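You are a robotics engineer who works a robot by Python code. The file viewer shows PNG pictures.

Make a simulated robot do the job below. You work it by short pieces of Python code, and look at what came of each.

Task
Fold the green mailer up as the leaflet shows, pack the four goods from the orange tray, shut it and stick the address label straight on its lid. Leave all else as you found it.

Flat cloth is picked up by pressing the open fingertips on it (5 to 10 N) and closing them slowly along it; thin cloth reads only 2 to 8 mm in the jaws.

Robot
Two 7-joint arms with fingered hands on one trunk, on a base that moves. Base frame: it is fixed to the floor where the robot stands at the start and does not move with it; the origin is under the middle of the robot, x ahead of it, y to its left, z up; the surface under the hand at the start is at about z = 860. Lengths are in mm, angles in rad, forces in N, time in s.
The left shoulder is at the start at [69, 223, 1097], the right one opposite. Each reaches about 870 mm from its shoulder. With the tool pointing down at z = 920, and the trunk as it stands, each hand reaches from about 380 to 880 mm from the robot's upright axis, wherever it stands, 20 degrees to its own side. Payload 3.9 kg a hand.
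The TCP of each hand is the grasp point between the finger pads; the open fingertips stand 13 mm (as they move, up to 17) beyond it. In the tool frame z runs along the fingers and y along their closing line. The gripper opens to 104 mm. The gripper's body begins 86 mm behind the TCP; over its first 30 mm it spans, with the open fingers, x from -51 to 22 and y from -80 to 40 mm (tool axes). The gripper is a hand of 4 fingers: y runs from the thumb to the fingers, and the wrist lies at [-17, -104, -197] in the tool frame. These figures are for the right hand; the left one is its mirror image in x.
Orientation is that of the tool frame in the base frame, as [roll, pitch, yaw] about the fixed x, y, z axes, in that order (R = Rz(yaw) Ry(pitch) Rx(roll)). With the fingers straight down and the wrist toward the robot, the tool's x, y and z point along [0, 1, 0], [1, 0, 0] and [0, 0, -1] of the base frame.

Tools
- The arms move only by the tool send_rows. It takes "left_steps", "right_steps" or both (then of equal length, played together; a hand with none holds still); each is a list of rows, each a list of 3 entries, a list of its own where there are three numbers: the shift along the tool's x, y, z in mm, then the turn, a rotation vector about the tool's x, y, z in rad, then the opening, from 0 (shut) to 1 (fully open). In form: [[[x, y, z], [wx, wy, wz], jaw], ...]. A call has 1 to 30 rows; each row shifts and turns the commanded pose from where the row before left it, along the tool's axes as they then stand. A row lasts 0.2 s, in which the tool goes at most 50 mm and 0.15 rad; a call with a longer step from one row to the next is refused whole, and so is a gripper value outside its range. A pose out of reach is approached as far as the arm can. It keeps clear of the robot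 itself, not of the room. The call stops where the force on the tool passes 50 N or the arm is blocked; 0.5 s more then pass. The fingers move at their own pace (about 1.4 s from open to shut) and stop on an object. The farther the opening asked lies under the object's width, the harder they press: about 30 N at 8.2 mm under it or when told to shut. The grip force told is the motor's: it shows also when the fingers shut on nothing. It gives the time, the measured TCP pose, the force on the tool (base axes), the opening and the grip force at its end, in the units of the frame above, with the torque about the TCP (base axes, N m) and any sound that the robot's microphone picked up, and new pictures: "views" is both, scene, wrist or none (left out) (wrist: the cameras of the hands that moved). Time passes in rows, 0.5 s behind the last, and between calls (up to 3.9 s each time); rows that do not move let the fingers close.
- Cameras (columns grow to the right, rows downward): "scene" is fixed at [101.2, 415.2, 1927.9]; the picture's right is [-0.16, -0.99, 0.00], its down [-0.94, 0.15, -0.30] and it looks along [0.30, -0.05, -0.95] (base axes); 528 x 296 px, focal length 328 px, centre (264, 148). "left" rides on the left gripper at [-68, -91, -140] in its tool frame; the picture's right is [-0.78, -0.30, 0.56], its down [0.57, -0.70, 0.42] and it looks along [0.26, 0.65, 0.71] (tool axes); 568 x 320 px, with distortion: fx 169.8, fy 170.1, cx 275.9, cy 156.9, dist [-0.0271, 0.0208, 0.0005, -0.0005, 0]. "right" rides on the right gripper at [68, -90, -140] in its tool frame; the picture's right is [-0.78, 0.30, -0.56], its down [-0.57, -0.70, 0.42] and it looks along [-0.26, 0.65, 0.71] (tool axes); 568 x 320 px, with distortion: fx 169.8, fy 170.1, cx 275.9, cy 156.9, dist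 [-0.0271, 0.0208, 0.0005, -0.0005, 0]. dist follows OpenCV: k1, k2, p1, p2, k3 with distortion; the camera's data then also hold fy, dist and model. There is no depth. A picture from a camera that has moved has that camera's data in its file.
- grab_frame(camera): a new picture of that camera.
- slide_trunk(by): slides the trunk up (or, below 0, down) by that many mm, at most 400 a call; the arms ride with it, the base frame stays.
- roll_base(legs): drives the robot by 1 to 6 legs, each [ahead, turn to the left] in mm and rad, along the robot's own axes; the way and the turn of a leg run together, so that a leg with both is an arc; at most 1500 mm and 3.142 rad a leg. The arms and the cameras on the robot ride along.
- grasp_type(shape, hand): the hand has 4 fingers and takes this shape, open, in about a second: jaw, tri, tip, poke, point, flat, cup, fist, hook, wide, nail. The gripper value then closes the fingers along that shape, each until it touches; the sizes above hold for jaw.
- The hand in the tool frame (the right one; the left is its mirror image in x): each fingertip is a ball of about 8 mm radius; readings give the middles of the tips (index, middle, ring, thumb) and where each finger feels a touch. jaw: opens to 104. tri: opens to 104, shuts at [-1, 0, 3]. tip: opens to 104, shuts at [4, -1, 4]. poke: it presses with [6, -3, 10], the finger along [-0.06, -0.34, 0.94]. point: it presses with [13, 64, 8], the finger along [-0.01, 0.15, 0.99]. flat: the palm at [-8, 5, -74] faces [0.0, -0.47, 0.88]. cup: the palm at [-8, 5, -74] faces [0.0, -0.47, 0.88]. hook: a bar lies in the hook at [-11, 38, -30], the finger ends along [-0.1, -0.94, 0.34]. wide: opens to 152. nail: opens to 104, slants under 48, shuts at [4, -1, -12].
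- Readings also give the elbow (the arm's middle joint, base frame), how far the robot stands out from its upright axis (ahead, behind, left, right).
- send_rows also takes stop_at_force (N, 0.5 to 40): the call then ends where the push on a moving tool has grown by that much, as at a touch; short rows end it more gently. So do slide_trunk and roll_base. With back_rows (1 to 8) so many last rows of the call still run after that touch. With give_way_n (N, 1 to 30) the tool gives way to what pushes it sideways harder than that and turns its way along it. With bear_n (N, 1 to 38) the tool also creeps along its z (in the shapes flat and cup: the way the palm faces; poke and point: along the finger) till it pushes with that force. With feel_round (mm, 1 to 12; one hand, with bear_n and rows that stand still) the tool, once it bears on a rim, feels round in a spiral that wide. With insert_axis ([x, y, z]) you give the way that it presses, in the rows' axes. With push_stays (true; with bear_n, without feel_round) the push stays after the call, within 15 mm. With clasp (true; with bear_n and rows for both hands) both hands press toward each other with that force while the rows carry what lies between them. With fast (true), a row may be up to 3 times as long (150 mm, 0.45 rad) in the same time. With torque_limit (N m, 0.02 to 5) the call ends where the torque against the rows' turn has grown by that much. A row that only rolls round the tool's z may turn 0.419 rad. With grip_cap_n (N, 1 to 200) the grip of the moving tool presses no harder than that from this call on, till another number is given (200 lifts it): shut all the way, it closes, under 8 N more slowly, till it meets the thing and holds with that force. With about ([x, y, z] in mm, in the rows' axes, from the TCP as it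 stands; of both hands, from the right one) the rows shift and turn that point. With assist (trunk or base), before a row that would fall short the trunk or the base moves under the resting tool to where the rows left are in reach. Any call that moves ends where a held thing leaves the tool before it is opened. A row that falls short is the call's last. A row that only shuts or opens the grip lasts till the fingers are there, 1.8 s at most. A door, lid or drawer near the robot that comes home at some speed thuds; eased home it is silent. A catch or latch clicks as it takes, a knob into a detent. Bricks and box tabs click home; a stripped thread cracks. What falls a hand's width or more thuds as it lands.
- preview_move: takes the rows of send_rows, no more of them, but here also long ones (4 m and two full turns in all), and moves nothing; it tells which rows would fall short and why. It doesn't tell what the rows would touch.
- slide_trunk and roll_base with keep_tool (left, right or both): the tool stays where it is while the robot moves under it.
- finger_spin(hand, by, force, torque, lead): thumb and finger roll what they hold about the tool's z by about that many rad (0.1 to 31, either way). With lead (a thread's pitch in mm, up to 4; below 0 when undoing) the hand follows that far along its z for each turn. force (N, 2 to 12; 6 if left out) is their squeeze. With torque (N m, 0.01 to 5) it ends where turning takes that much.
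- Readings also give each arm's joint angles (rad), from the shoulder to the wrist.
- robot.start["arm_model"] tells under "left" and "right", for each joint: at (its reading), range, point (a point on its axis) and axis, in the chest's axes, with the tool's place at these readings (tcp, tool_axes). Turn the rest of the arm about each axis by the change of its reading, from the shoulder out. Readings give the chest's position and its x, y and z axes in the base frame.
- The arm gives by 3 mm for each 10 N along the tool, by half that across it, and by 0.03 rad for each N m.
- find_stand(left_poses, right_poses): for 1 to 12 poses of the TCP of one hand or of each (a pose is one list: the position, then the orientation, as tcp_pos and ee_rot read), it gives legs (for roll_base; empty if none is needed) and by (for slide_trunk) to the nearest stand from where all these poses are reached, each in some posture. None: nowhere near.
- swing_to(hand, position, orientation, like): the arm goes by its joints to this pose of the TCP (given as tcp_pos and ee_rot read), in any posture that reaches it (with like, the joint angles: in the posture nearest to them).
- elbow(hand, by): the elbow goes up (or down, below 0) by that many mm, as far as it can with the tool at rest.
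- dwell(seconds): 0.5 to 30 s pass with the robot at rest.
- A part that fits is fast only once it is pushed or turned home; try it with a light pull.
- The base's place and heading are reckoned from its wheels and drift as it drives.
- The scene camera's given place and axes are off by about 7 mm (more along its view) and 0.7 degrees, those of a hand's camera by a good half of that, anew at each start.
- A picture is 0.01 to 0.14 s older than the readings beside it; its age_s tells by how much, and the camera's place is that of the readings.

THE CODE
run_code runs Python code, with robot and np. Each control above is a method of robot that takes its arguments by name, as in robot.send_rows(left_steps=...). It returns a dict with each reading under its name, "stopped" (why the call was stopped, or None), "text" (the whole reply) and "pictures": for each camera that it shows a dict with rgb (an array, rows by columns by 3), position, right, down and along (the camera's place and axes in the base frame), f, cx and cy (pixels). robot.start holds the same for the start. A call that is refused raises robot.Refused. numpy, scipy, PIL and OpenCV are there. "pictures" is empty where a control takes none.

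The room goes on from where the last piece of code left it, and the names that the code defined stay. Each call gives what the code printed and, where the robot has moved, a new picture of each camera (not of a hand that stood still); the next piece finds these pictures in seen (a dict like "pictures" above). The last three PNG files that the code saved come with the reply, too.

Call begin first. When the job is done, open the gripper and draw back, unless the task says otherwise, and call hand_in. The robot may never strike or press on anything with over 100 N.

Request:
begin()

```text
The code runs in /workdir/runs/start0.
t: 0.0
left_tcp_pos: [355.2, 490.2, 1095.0]
left_ee_rot: [-3.14, 0.0, 1.57]
left_contact_force: [-0.2, 0.7, -0.6]
left_wrist_torque: [-0.02, 0.04, 0.02]
left_opening: 103.9
left_grip_force: 0.1
left_shape: jaw
left_fingertips: [[-12.9, 58.4, 3.6], [10.8, 59.9, 3.9], [35.5, 59.7, -0.2], [-0.4, -60.3, 1.2]]
left_joint angles: [-0.061, 1.098, 1.031, 2.215, 1.443, -1.99, 0.237]
left_elbow: [72.6, 490.8, 988.7]
right_tcp_pos: [542.4, 53.7, 1141.7]
right_ee_rot: [3.141, 0.001, 1.571]
right_contact_force: [0.9, -0.5, 0.1]
right_wrist_torque: [0.01, -0.02, -0.03]
right_opening: 103.7
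right_grip_force: 0.1
right_shape: jaw
right_fingertips: [[12.0, 58.9, 2.9], [-11.3, 60.2, 3.4], [-35.5, 59.2, -0.5], [0.7, -59.9, 0.7]]
right_joint angles: [1.874, 0.731, -1.079, 1.436, -1.803, 1.655, -2.059]
right_elbow: [345.1, -278.0, 1242.6]
trunk travel left (down, up): [-550.0, 390.0]
robot x, y, heading: [0.4, 1.3, 0.006]
stands out: [620.0, 235.0, 558.0, 350.0]
chest position: [-0.4, 0.4, 1097.5]
chest axes: [[1.0, 0.0, -0.0001], [0.0, 1.0, -0.0002], [0.0001, 0.0002, 1.0]]
at 0 s; pictures: scene, right, left
```

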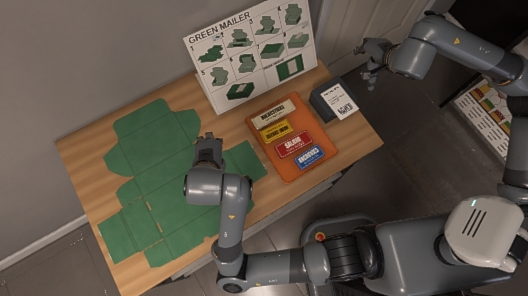

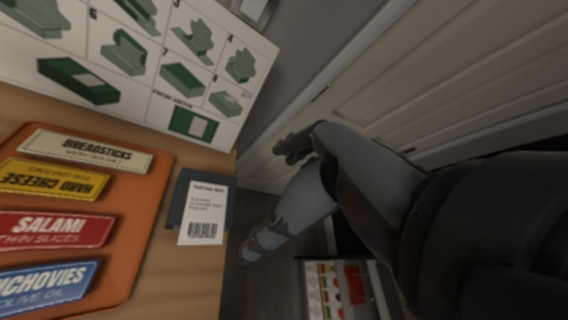

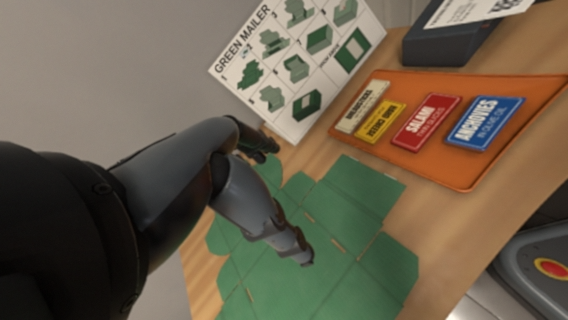

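```python
import numpy as np, cv2, json
from PIL import Image
print(robot.start.keys())
for k,v in robot.start['pictures'].items():
    print(k, {a:(b if a!='rgb' else b.shape) for a,b in v.items()})
print(json.dumps(robot.start['arm_model'],default=str))
def save(img,name,s=3,crop=None):
    if crop is not None:
        x0,y0,x1,y1=crop; img=img[y0:y1,x0:x1]
    im=cv2.resize(np.ascontiguousarray(img),None,fx=s,fy=s,interpolation=cv2.INTER_CUBIC)
    Image.fromarray(im).save(name)
P=robot.start['pictures']
save(P['scene']['rgb'],'s.png',3)
save(P['right']['rgb'],'r.png',3)
save(P['left']['rgb'],'l.png',3)
import time
```

```text
dict_keys(['stopped', 'text', 't', 'left_tcp_pos', 'left_ee_rot', 'left_contact_force', 'left_wrist_torque', 'left_opening', 'left_grip_force', 'left_shape', 'left_fingertips', 'left_joint angles', 'left_elbow', 'right_tcp_pos', 'right_ee_rot', 'right_contact_force', 'right_wrist_torque', 'right_opening', 'right_grip_force', 'right_shape', 'right_fingertips', 'right_joint angles', 'right_elbow', 'trunk travel left (down, up)', 'robot x, y, heading', 'stands out', 'chest position', 'chest axes', 'pictures', 'arm_model'])
scene {'position': array([ 101.2,  415.2, 1927.9]), 'right': array([-0.1573, -0.9876,  0.    ]), 'down': array([-0.9417,  0.1499, -0.3013]), 'along': array([ 0.2975, -0.0474, -0.9535]), 'f': 328.0, 'cx': 264.0, 'cy': 148.0, 'age_s': 0.042, 'rgb': (296, 528, 3)}
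right {'position': array([ 450.9,  121.4, 1282.7]), 'right': array([ 0.2971, -0.7754,  0.5572]), 'down': array([-0.7024, -0.5728, -0.4226]), 'along': array([ 0.6468, -0.2658, -0.7148]), 'f': 169.8, 'cx': 275.9, 'cy': 156.9, 'fy': 170.1, 'dist': array([-0.0271,  0.0208,  0.0005, -0.0005,  0.    ]), 'model': 'radial', 'age_s': 0.035, 'rgb': (320, 568, 3)}
left {'position': array([ 263.9,  423.1, 1235.4]), 'right': array([-0.2963, -0.7773, -0.555 ]), 'down': array([-0.7021,  0.5712, -0.4251]), 'along': array([ 0.6475,  0.2637, -0.715 ]), 'f': 169.8, 'cx': 275.9, 'cy': 156.9, 'fy': 170.1, 'dist': array([-0.0271,  0.0208,  0.0005, -0.0005,  0.    ]), 'model': 'radial', 'age_s': 0.041, 'rgb': (320, 568, 3)}
{"left": {"at": [-0.06109, 1.09781, 1.03236, 2.21517, 1.44321, -1.98933, 0.23667], "range": [[-1.15192, 2.96706], [-0.40143, 2.56563], [-2.56563, 2.56563], [0.03491, 2.51327], [-2.86234, 2.86234], [-2.00713, 2.00713], [-3.00197, 3.00197]], "point": [[69.8, 153.4, 0.1], [68.6, 222.9, 0.2], [64.9, 300.1, -39.2], [72.7, 492.1, -109.3], [132.1, 497.1, -13.3], [251.4, 507.3, 194.5], [284.5, 507.3, 150.6]], "axis": [[0.0, -0.9553, -0.2957], [0.9981, 0.018, -0.0581], [0.0425, -0.8899, 0.4542], [0.8346, -0.2183, -0.5058], [-0.4647, 0.2143, -0.8592], [-0.1873, -0.9721, -0.1412], [-0.6019, 0.0, 0.7985]], "slides": [false, false, false, false, false, false, false], "tcp": [355.8, 490.5, -2.0], "tool_axes": [[0.0, 1.0, 0.0], [1.0, 0.0, 0.0002], [0.0002, 0.0, -1.0]]}, "right": {"at": [1.87518, 0.73059, -1.07774, 1.43606, -1.8024, 1.65475, -2.06019], "range": [[-1.15192, 2.96706], [-0.40143, 2.56563], [-2.56563, 2.56563], [0.03491, 2.51327], [-2.86234, 2.86234], [-2.00713, 2.00713], [-3.00197, 3.00197]], "point": [[69.8, -153.7, 0.1], [89.4, -215.3, 25.6], [164.6, -243.0, 58.8], [346.3,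 -279.7, 145.4], [406.4, -196.9, 193.6], [438.0, 35.9, 241.8], [471.1, 35.9, 197.9]], "axis": [[0.0, -0.9554, 0.2954], [0.2998, -0.2818, -0.9114], [0.8669, -0.3184, 0.3836], [-0.4526, -0.1801, 0.8733], [0.3235, 0.8795, 0.3491], [-0.7049, 0.4701, -0.5312], [0.6019, 0.0002, -0.7986]], "slides": [false, false, false, false, false, false, false], "tcp": [542.4, 52.7, 45.3], "tool_axes": [[-0.0001, 1.0, 0.0002], [1.0, 0.0001, 0.0001], [0.0001, 0.0002, -1.0]]}}
at 0 s; pictures: s.png, r.png, l.png
```

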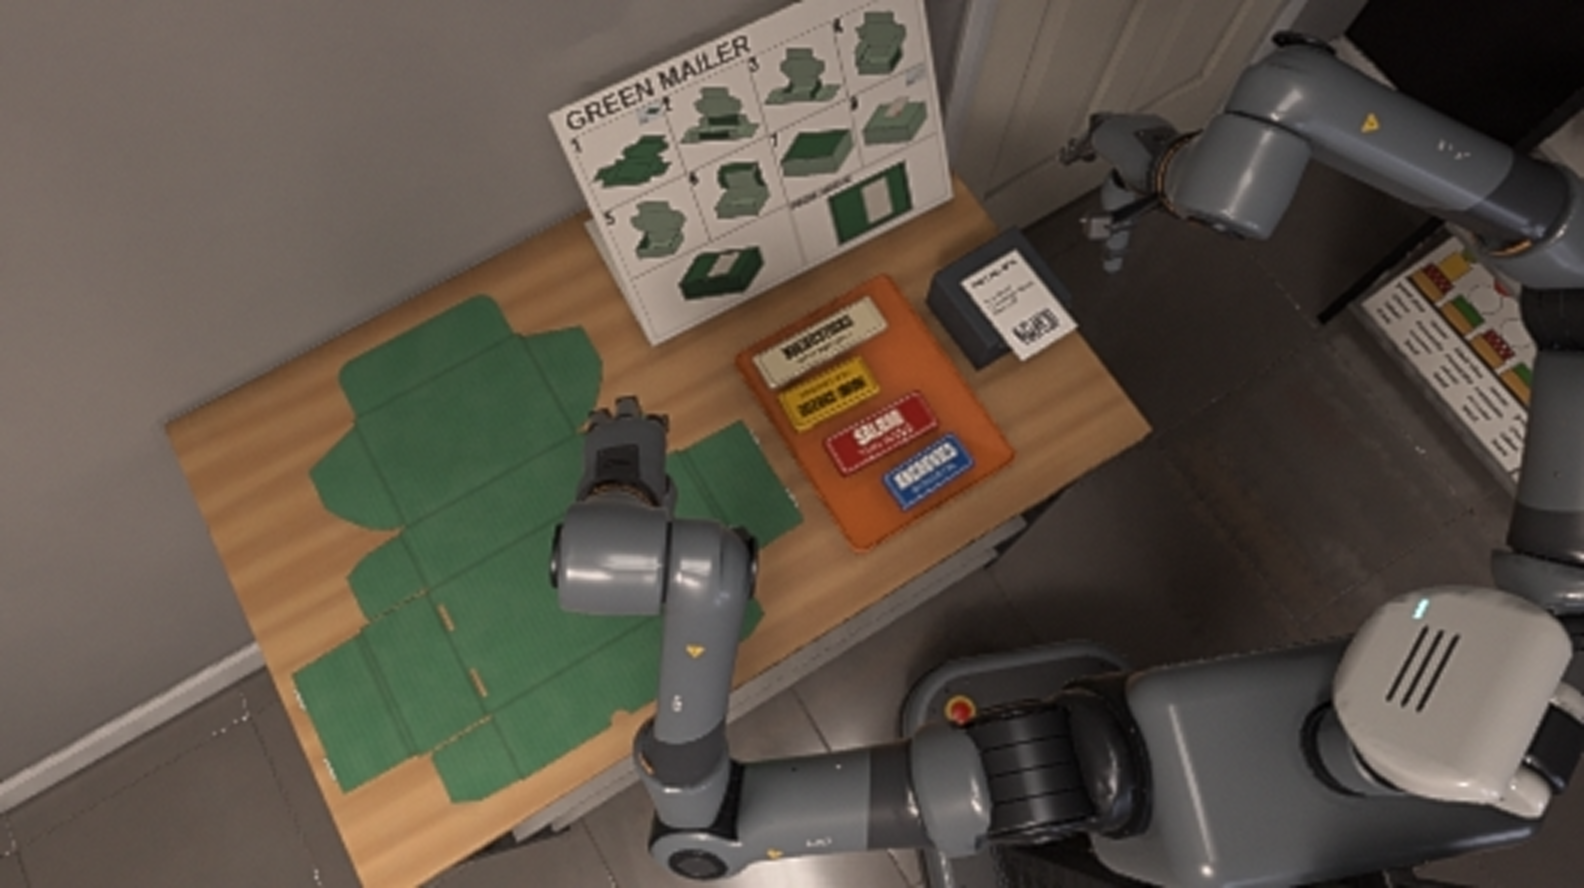

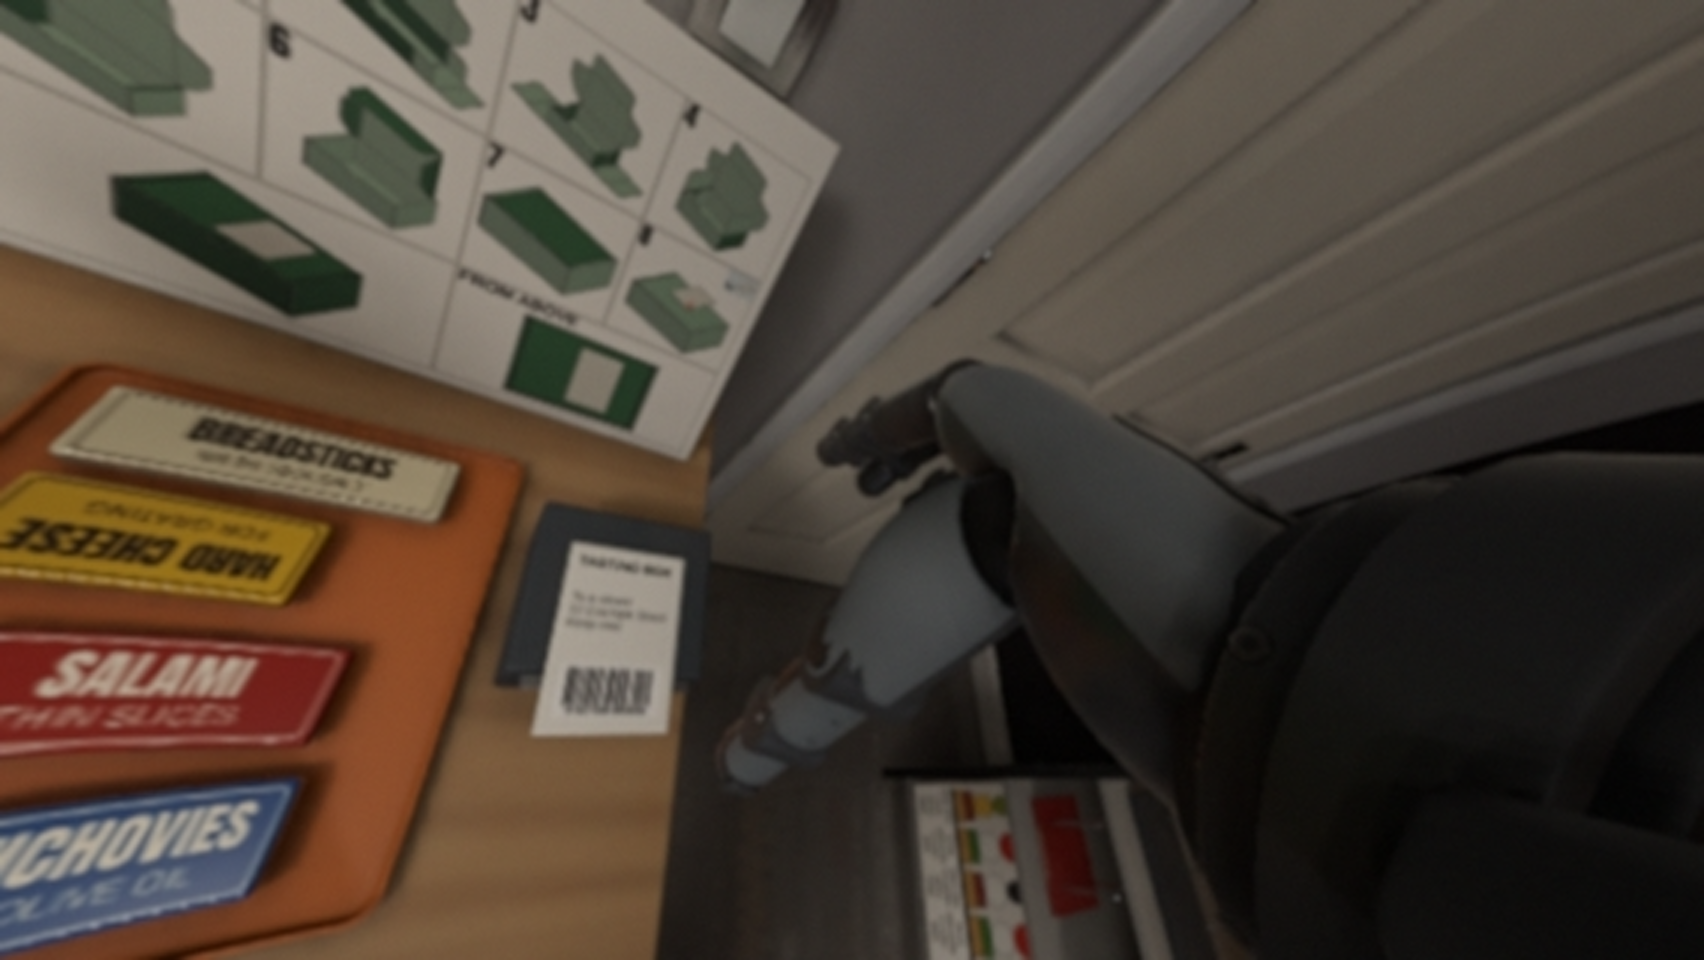

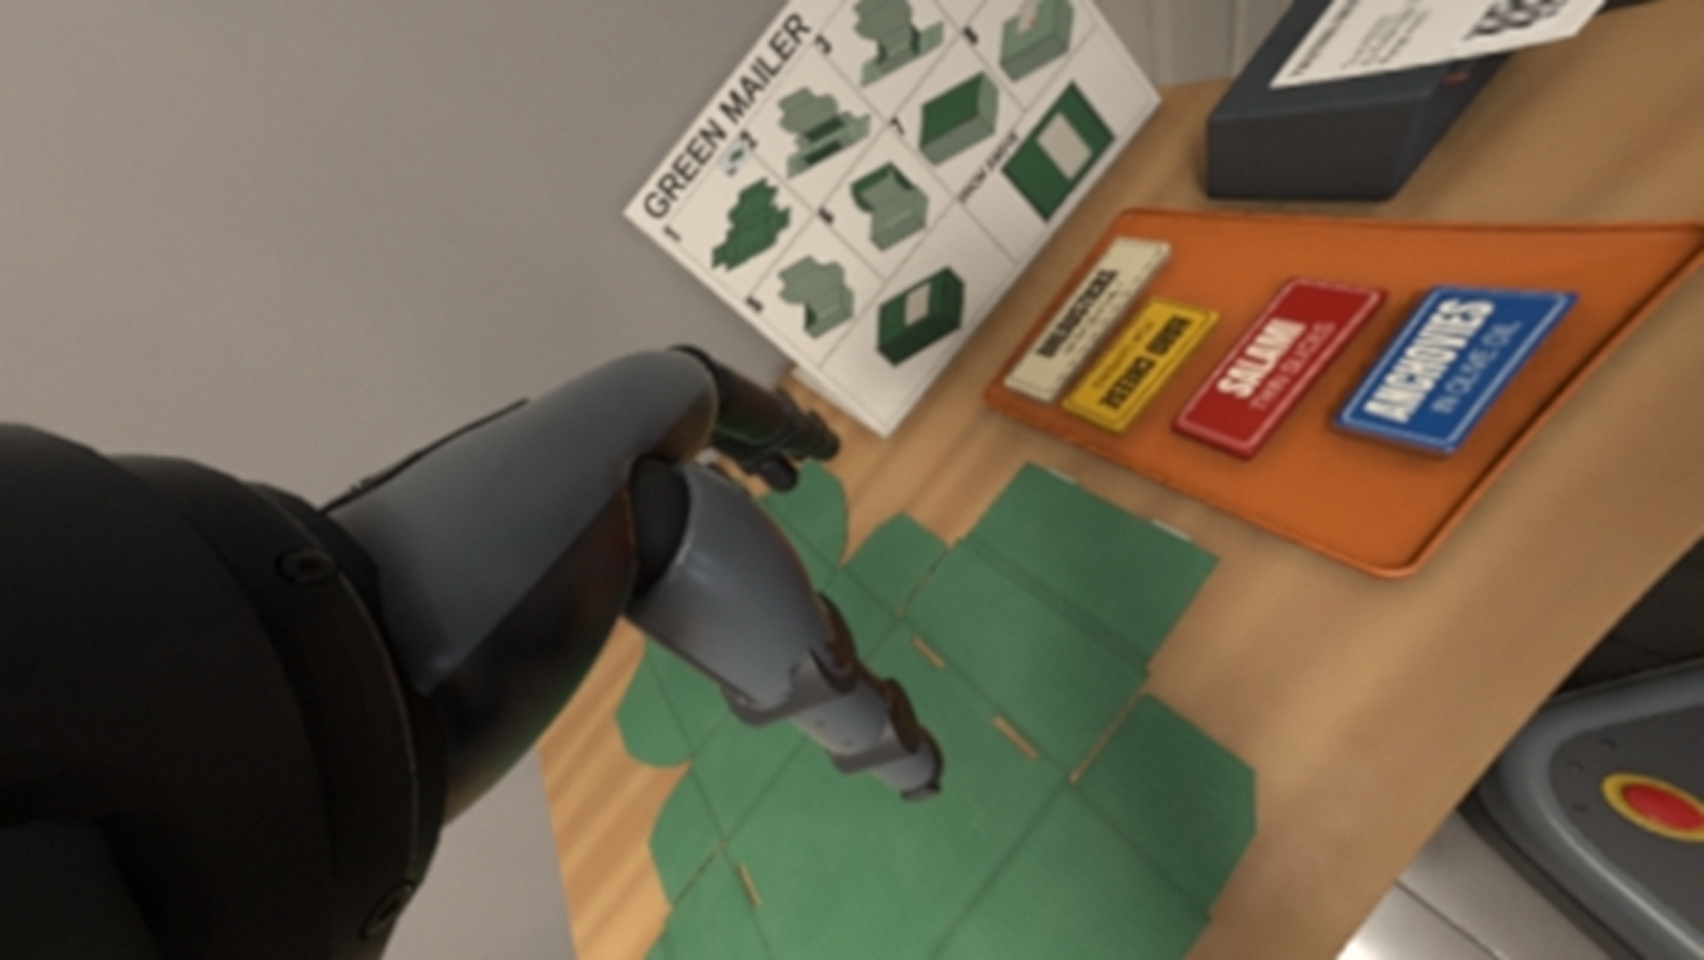

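```python
helpers = r'''
import numpy as np, cv2, json, time
from PIL import Image
from scipy.spatial.transform import Rotation as Rot
np.set_printoptions(precision=3,suppress=True,linewidth=160)
def save(img,name,s=3,crop=None):
    if crop is not None:
        x0,y0,x1,y1=crop; img=img[y0:y1,x0:x1]
    im=cv2.resize(np.ascontiguousarray(img),None,fx=s,fy=s,interpolation=cv2.INTER_CUBIC) if s!=1 else img
    Image.fromarray(im).save(name)
def camR(c): 
    R=np.array([c['right'],c['down'],c['along']],float)
    u,s,vt=np.linalg.svd(R); return u@vt
def proj(c,Pw):
    Pw=np.asarray(Pw,float); sh=Pw.shape[:-1]
    q=(Pw.reshape(-1,3)-c['position'])@camR(c).T
    z=np.where(q[:,2]>1e-3,q[:,2],np.nan)
    x=q[:,0]/z; y=q[:,1]/z
    if 'dist' in c:
        k1,k2,p1,p2,k3=c['dist']; r2=x*x+y*y
        rad=1+k1*r2+k2*r2*r2+k3*r2**3
        x,y=x*rad+2*p1*x*y+p2*(r2+2*x*x), y*rad+p1*(r2+2*y*y)+2*p2*x*y
    return np.stack([c['f']*x+c['cx'],c.get('fy',c['f'])*y+c['cy']],-1).reshape(sh+(2,))
def ray(c,uv):
    uv=np.asarray(uv,float).reshape(-1,2)
    K=np.array([[c['f'],0,c['cx']],[0,c.get('fy',c['f']),c['cy']],[0,0,1]])
    if 'dist' in c:
        n=cv2.undistortPointsIter(uv.reshape(-1,1,2),K,np.asarray(c['dist'],float),None,None,(cv2.TERM_CRITERIA_COUNT,50,0)).reshape(-1,2)
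    else: n=(uv-[c['cx'],c['cy']])/c['f']
    d=np.c_[n,np.ones(len(n))]@camR(c)
    return d/np.linalg.norm(d,axis=1)[:,None]
def unproj(c,uv,z):
    d=ray(c,uv); t=(z-c['position'][2])/d[:,2]
    return (c['position']+d*t[:,None]).squeeze()
def triang(obs):
    A=np.zeros((3,3)); b=np.zeros(3); ds=[]
    for c,uv in obs:
        d=ray(c,uv)[0]; M=np.eye(3)-np.outer(d,d); A+=M; b+=M@c['position']; ds.append(M)
    p=np.linalg.solve(A,b)
    return p,[float(np.linalg.norm(M@(p-o[0]['position']))) for M,o in zip(ds,obs)]
def plane_img(c,O,U,V,ur,vr,res=1.0):
    us=np.arange(ur[0],ur[1],res); vs=np.arange(vr[0],vr[1],res)
    uu,vv=np.meshgrid(us,vs)
    Pw=np.asarray(O,float)+uu[...,None]*np.asarray(U,float)+vv[...,None]*np.asarray(V,float)
    m=np.nan_to_num(proj(c,Pw),nan=-100).astype(np.float32)
    return cv2.remap(c['rgb'],m[...,0],m[...,1],cv2.INTER_CUBIC)
'''
open('/workdir/h1.py','w').write(helpers); exec(helpers)
c=P['scene']
for n,uv in dict(tl=(166,425),tr=(958,178),br=(1152,430),bl=(375,905),b2=(420,880)).items():
    print(n,unproj(c,np.array(uv)/3-1/3,860))
im=plane_img(c,[0,0,860],[0,-1,0],[-1,0,0],(-1100,200),(-1000,0),1.0)
save(im,'top.png',1)
```

```text
tl [ 571.077 1067.626  860.   ]
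tr [746.354 104.454 860.   ]
br [387.617 -46.178 860.   ]
bl [ 27.151 846.707 860.   ]
b2 [ 43.073 801.623 860.   ]
at 0 s; pictures: top.png
```

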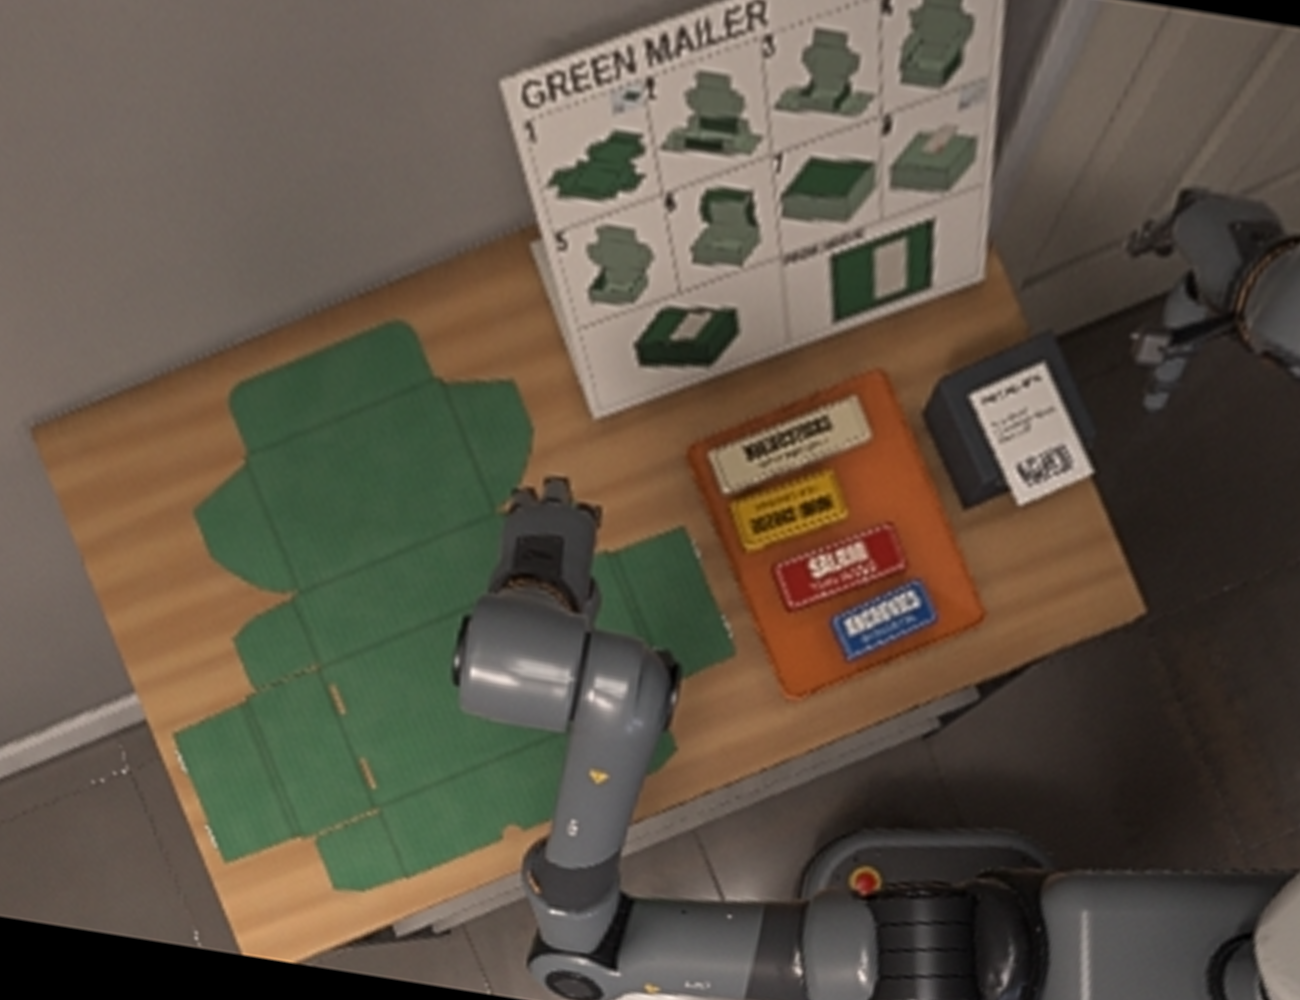

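```python
h2 = r'''
def Rm(rpy): return Rot.from_euler('xyz',rpy).as_matrix()
def rpy(R): return Rot.from_matrix(R).as_euler('xyz')
def Rv(axis,deg): 
    a=np.asarray(axis,float); return Rot.from_rotvec(a/np.linalg.norm(a)*np.radians(deg)).as_matrix()
def unit(v): v=np.asarray(v,float); return v/np.linalg.norm(v)
if 'ST' not in globals():
    ST={'last':robot.start,'jaw':{'left':1.0,'right':1.0},'cmd':{}}
def meas(h):
    r=ST['last']; return np.array(r[h+'_tcp_pos'],float),Rm(r[h+'_ee_rot'])
def upd(r):
    ST['last']=r; return r
def brief(r=None,hs=('left','right')):
    r=r or ST['last']
    print('t',r['t'],'stopped:',r['stopped'])
    for h in hs:
        print(' ',h,'p',r[h+'_tcp_pos'],'r',r[h+'_ee_rot'],'F',r[h+'_contact_force'],'open',r[h+'_opening'],'g',r[h+'_grip_force'],'q',r[h+'_joint angles'])
    for l in r['text'].split('\n'):
        if any(w in l.lower() for w in ('sound','touch','short','click','thud','heard')): print('  >>',l)
def seg_n(p0,R0,p1,R1,v,w):
    ang=np.linalg.norm(Rot.from_matrix(R0.T@R1).as_rotvec())
    return max(1,int(np.ceil(np.linalg.norm(p1-p0)/v-1e-6)),int(np.ceil(ang/w-1e-6)))
def interp(p0,R0,p1,R1,n):
    rv=Rot.from_matrix(R0.T@R1).as_rotvec()
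    return [(p0+(p1-p0)*k/n,R0@Rot.from_rotvec(rv*k/n).as_matrix()) for k in range(1,n+1)]
def torows(p0,R0,poses,jaws):
    rows=[]
    for (p,R),j in zip(poses,jaws):
        rows.append([[float(x) for x in R0.T@(p-p0)],[float(x) for x in Rot.from_matrix(R0.T@R).as_rotvec()],float(j)])
        p0,R0=p,R
    return rows
'''
open('/workdir/h2.py','w').write(h2); exec(h2)
def u3(x,y): return np.array([x,y])/3-1/3
for n,o in dict(TL=[('scene',u3(549,113)),('left',u3(623,213))],BL=[('scene',u3(655,345)),('left',u3(885,437))],BR=[('scene',u3(953,200)),('left',u3(1163,100)),('right',u3(688,460))],
   lab1=[('scene',u3(961,283)),('left',u3(1272,85)),('right',u3(570,541))],
   tray=[('scene',u3(885,275)),('left',u3(1125,210)),('right',u3(522,462))]).items():
    print(n,triang([(P[k],uv) for k,uv in o]))
print(robot.start['text'])
```

```text
TL (array([ 719.966,  546.9  , 1124.734]), [7.063252483181882, 7.063252483181896])
BL (array([571.333, 494.335, 886.646]), [6.651859151766421, 6.651859151766523])
BR (array([718.948, 110.037, 872.223]), [12.037730096621871, 2.5027006199875923, 10.248347945939662])
lab1 (array([573.971, 142.653, 939.234]), [10.54381831738614, 4.468362275353268, 7.738576780318047])
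tray (array([633.906, 210.828, 869.022]), [12.34359183988171, 5.266671252057694, 8.142701011108642])
t: 0.0
left_tcp_pos: [355.2, 490.2, 1095.0]
left_ee_rot: [-3.14, 0.0, 1.57]
left_contact_force: [-0.2, 0.7, -0.6]
left_wrist_torque: [-0.02, 0.04, 0.02]
left_opening: 103.9
left_grip_force: 0.1
left_shape: jaw
left_fingertips: [[-12.9, 58.4, 3.6], [10.8, 59.9, 3.9], [35.5, 59.7, -0.2], [-0.4, -60.3, 1.2]]
left_joint angles: [-0.061, 1.098, 1.031, 2.215, 1.443, -1.99, 0.237]
left_elbow: [72.6, 490.8, 988.7]
right_tcp_pos: [542.4, 53.7, 1141.7]
right_ee_rot: [3.141, 0.001, 1.571]
right_contact_force: [0.9, -0.5, 0.1]
right_wrist_torque: [0.01, -0.02, -0.03]
right_opening: 103.7
right_grip_force: 0.1
right_shape: jaw
right_fingertips: [[12.0, 58.9, 2.9], [-11.3, 60.2, 3.4], [-35.5, 59.2, -0.5], [0.7, -59.9, 0.7]]
right_joint angles: [1.874, 0.731, -1.079, 1.436, -1.803, 1.655, -2.059]
right_elbow: [345.1, -278.0, 1242.6]
trunk travel left (down, up): [-550.0, 390.0]
robot x, y, heading: [0.4, 1.3, 0.006]
stands out: [620.0, 235.0, 558.0, 350.0]
chest position: [-0.4, 0.4, 1097.5]
chest axes: [[1.0, 0.0, -0.0001], [0.0, 1.0, -0.0002], [0.0001, 0.0002, 1.0]]
at 0 s; pictures: none, as the robot has not moved
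```

```python
h3 = r'''
def plan(h,way,v=40,w=0.12,jaw=None,start=None):
    p0,R0=start if start is not None else cur(h)
    j=ST['jaw'][h] if jaw is None else jaw
    poses=[];jaws=[]
    p,R=p0,R0
    for wp in way:
        p1=np.asarray(wp[0],float) if wp[0] is not None else p; R1=wp[1] if len(wp)>1 and wp[1] is not None else R
        if len(wp)>2 and wp[2] is not None: j=wp[2]
        n=seg_n(p,R,p1,R1,v,w)
        poses+=interp(p,R,p1,R1,n); jaws+=[j]*n; p,R=p1,R1
    return (p0,R0),poses,jaws
def cur(h):
    p,R=meas(h)
    c=ST['cmd'].get(h)
    if c is not None: return c
    return p,R
def resync(h=None):
    for k in ([h] if h else ['left','right']): ST['cmd'][k]=None
def run(plans,quiet=False,**kw):
    """plans: {hand:(start,poses,jaws)}; pads to equal length; chunks of 30"""
    N=max(len(v[1]) for v in plans.values())
    rows={}
    for h,(s,poses,jaws) in plans.items():
        poses=poses+[poses[-1]]*(N-len(poses)); jaws=jaws+[jaws[-1]]*(N-len(jaws))
        rows[h]=(torows(s[0],s[1],poses,jaws),poses,jaws)
    nch=int(np.ceil(N/30)); L=int(np.ceil(N/nch))
    for i in range(0,N,L):
        r=upd(robot.send_rows(**{h+'_steps':v[0][i:i+L] for h,v in rows.items()},**kw))
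        k=min(i+L,N)-1
        for h,v in rows.items():
            ST['jaw'][h]=v[2][k]
            p,R=meas(h); e=np.linalg.norm(p-v[1][k][0]); ea=np.linalg.norm(Rot.from_matrix(R.T@v[1][k][1]).as_rotvec())
            F=np.linalg.norm(r[h+'_contact_force'])
            if r['stopped'] or 'bear_n' in kw or 'give_way_n' in kw or e>3+0.4*F or ea>0.06:
                ST['cmd'][h]=None
                if not r['stopped'] and not ('bear_n' in kw or 'give_way_n' in kw): print('!! %s off by %.1f mm %.3f rad'%(h,e,ea), p-v[1][k][0])
            else: ST['cmd'][h]=v[1][k]
        if r['stopped']: break
    if not quiet: brief(r,tuple(plans))
    return r
def go(h,p=None,R=None,jaw=None,v=40,w=0.12,quiet=False,**kw):
    return run({h:plan(h,[(p,R)],v,w,jaw)},quiet,**kw)
def path(h,way,v=40,w=0.12,quiet=False,**kw):
    return run({h:plan(h,way,v,w)},quiet,**kw)
def prev(h,way,v=40,w=0.12):
    s,poses,jaws=plan(h,way,v,w)
    if len(poses)>30:
        s,poses,jaws=plan(h,way,1e9,1e9)
    r=robot.preview_move(**{h+'_steps':torows(s[0],s[1],poses,jaws)})
    return r['text'] if isinstance(r,dict) else r
def grab(cam):
    r=robot.grab_frame(camera=cam)
    return r['pictures'][cam]
Rdown=np.array([[0,1,0],[1,0,0],[0,0,-1]],float)
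'''
open('/workdir/h3.py','w').write(h3); exec(h3)
TH=np.radians(22); RT=Rv([0,0,1],22)
def T(a,b,z): return RT@np.array([a,b,z],float)
R1=RT@Rdown
print(prev('left',[(T(690,230,1040),R1)]))
print(prev('right',[(T(680,-150,1060),R1)]))
```

```text
every row is in reach
left fingertips at the last pose, as now bent (base frame): [[614.0, 483.0, 1038.0], [606.0, 505.0, 1037.0], [597.0, 527.0, 1041.0], [499.0, 450.0, 1039.0]]
every row is in reach
right fingertips at the last pose, as now bent (base frame): [[737.0, 148.0, 1058.0], [746.0, 127.0, 1057.0], [755.0, 105.0, 1061.0], [631.0, 92.0, 1060.0]]
at 0 s; pictures: scene
```

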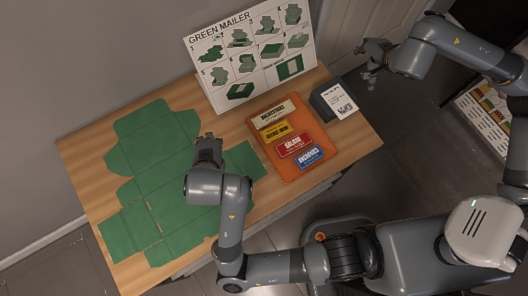

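```python
LOG=[('start',k,v) for k,v in P.items()]
def snap(tag,cams=('left','right','scene')):
    out={}
    for k in cams:
        c=grab(k); out[k]=c
        if k!='scene':
            c['tcp']=meas(k)
        LOG.append((tag,k,c))
    return out
run({'left':plan('left',[(T(690,230,1040),R1)],30),'right':plan('right',[(T(680,-150,1060),R1)],30)})
S=snap('leaf1')
save(S['left']['rgb'],'l.png',3); save(S['right']['rgb'],'r.png',3)
```

```text
t 2.8 stopped: None
  left p [554.0, 473.0, 1040.6] r [3.142, -0.005, 1.957] F [-0.1, 0.5, 0.3] open 103.9 g 0.1 q [0.255, 1.628, 0.031, 1.916, 1.26, -1.358, 0.813]
  right p [688.0, 112.9, 1060.5] r [-3.141, 0.0, 1.955] F [0.3, 0.4, -0.1] open 103.3 g 0.1 q [1.751, 0.367, -1.096, 0.74, -1.801, 1.227, -2.77]
at 3 s; pictures: scene, right, left, l.png, r.png
```

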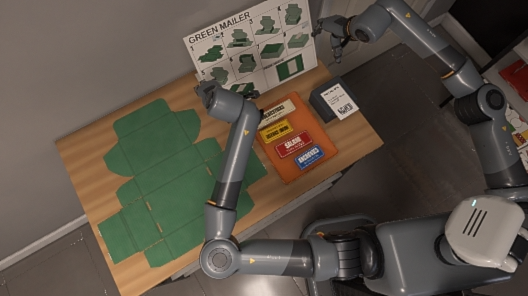

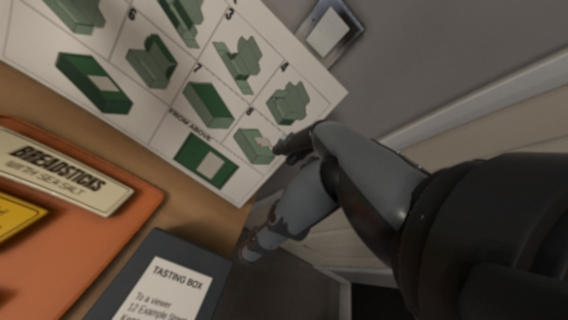

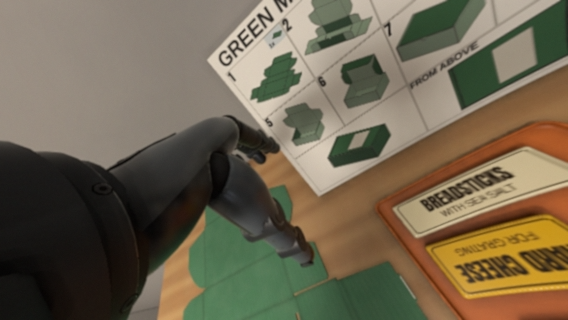

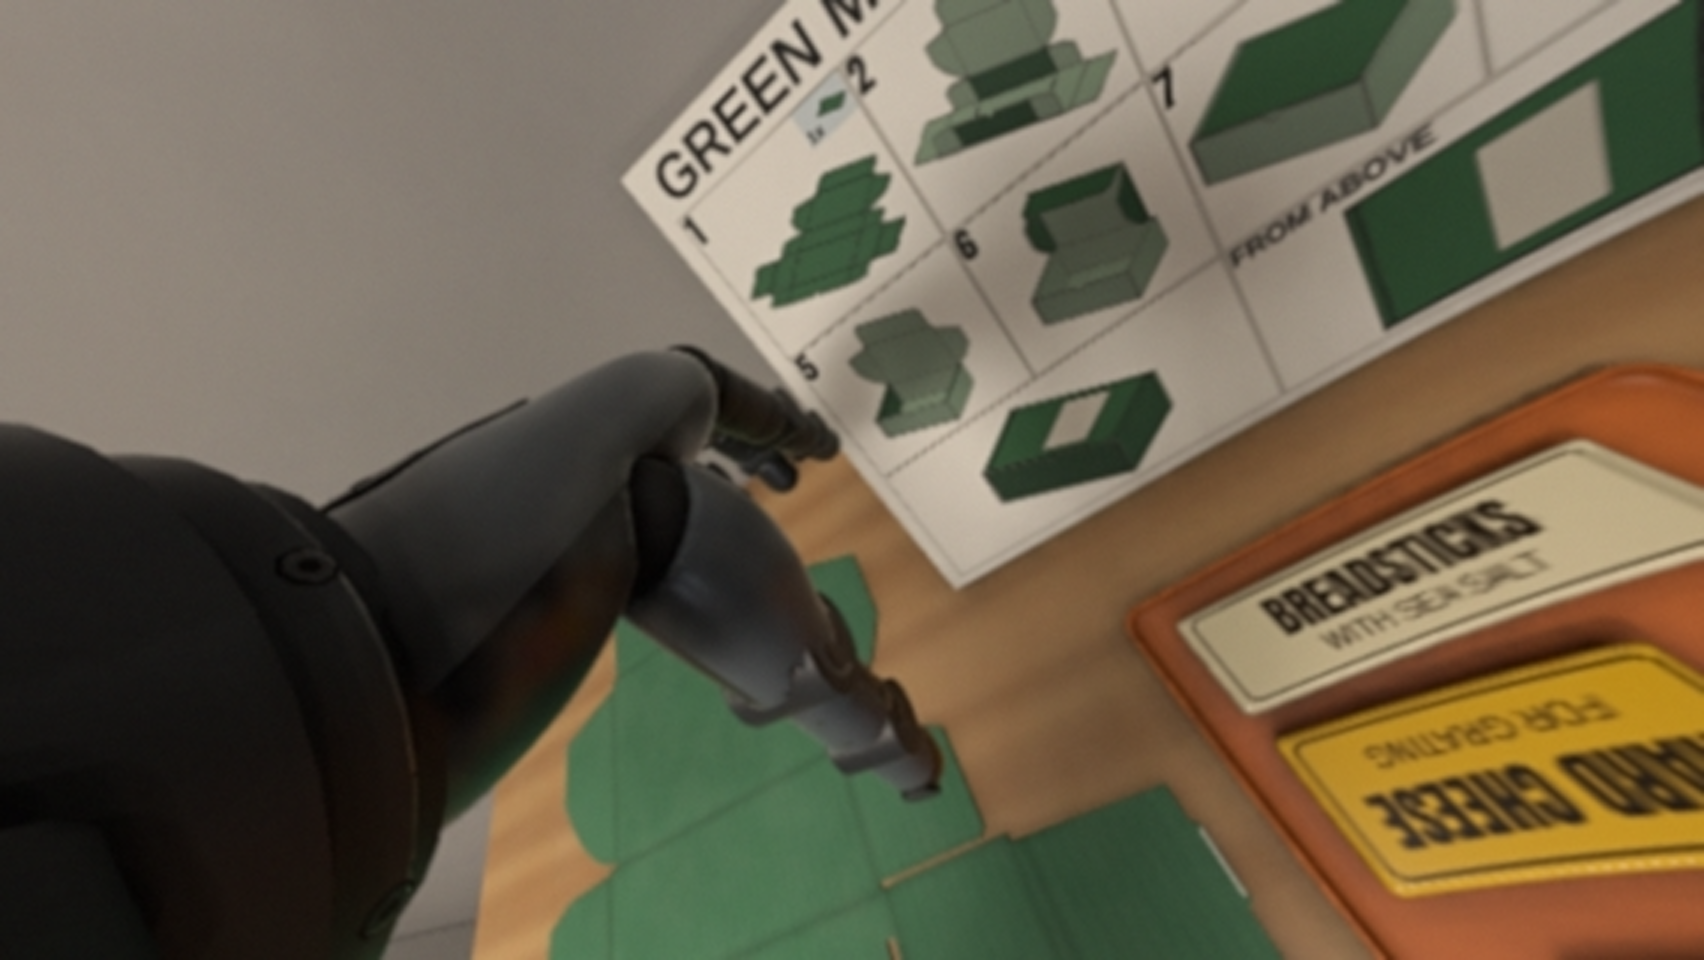

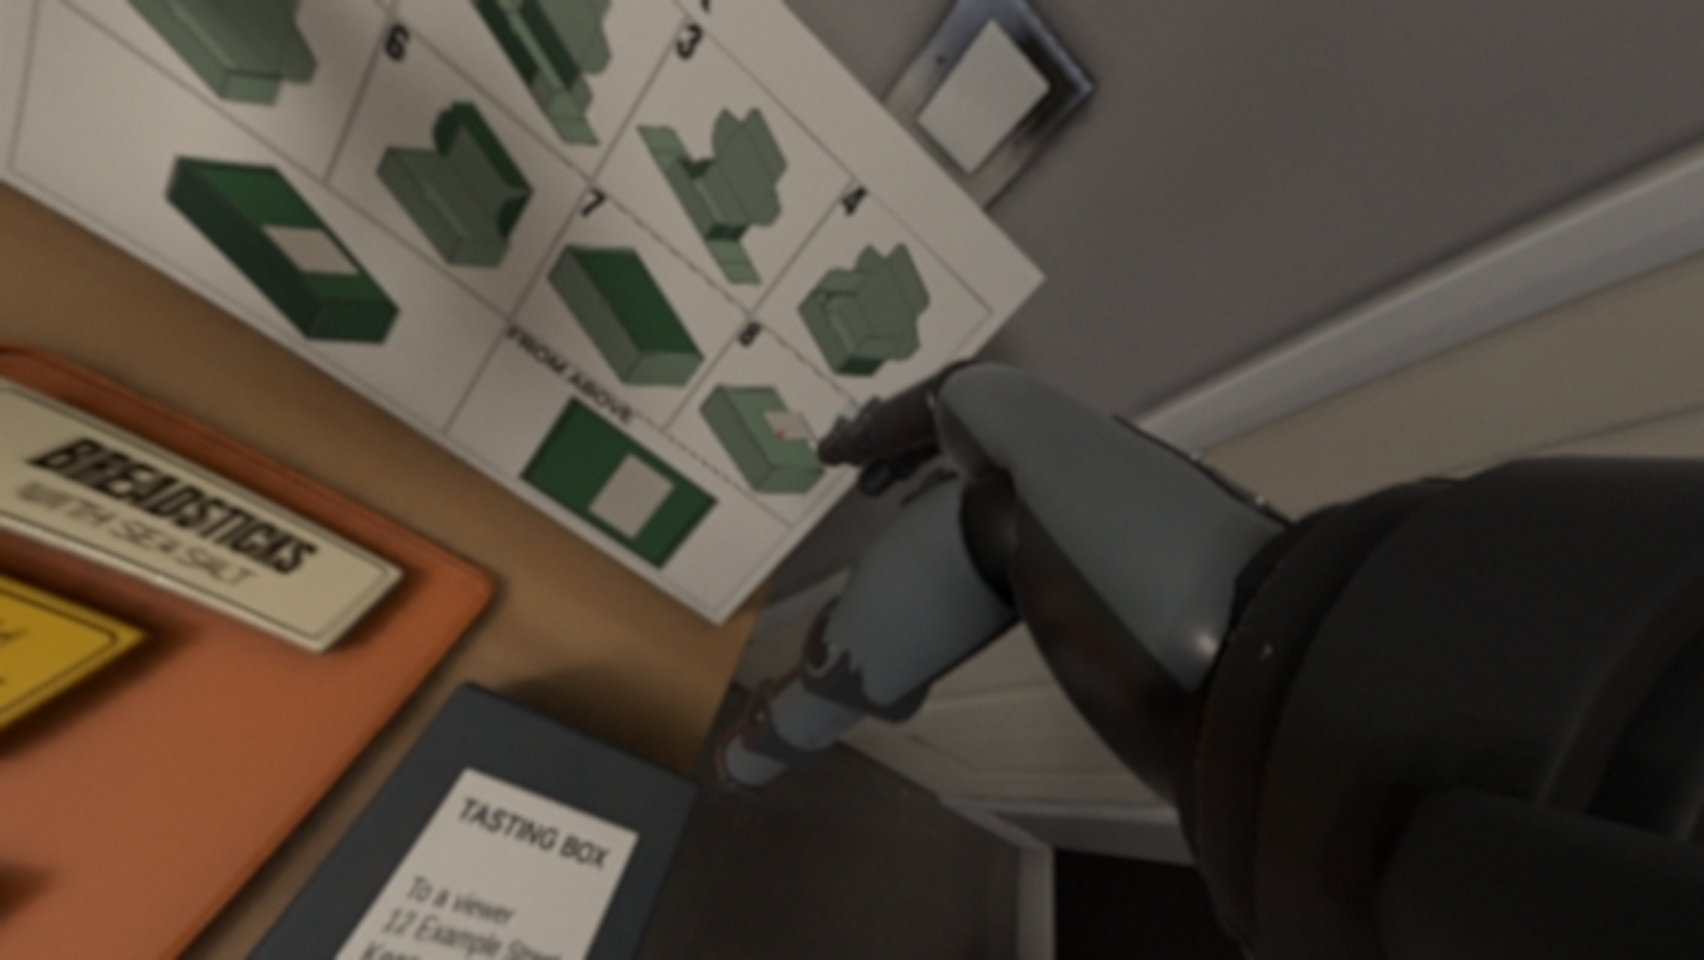

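```python
go('right',T(520,-250,1150),R1,quiet=True)
for i,(a,b,z) in enumerate([(730,220,1120),(730,110,1120),(730,20,1120),(680,0,1050)]):
    t=prev('left',[(T(a,b,z),R1)]); print(t.split('\n')[0])
    if not t.startswith('every'): continue
    go('left',T(a,b,z),R1,v=30,quiet=True)
    S=snap('leafscan%d'%i,('left',))
O=T(722,243,875); U=RT@np.array([0,-1,0.]); V=-unit(T(872,237,1125)-T(722,237,875))
L=[c for t,k,c in LOG if t.startswith('leafscan')]
for i,c in enumerate(L[:3]):
    save(plane_img(c,O,U,V,(-20,440),(-320,20),0.33),'lf%d.png'%i,1)
```

```text
every row is in reach
!! left off by 3.2 mm 0.004 rad [1.269 2.957 0.3  ]
every row is in reach
every row is in reach
!! left off by 4.4 mm 0.004 rad [-2.052 -3.106 -2.4  ]
every row is in reach
at 10 s; pictures: scene, right, left, lf0.png, lf1.png, lf2.png
```

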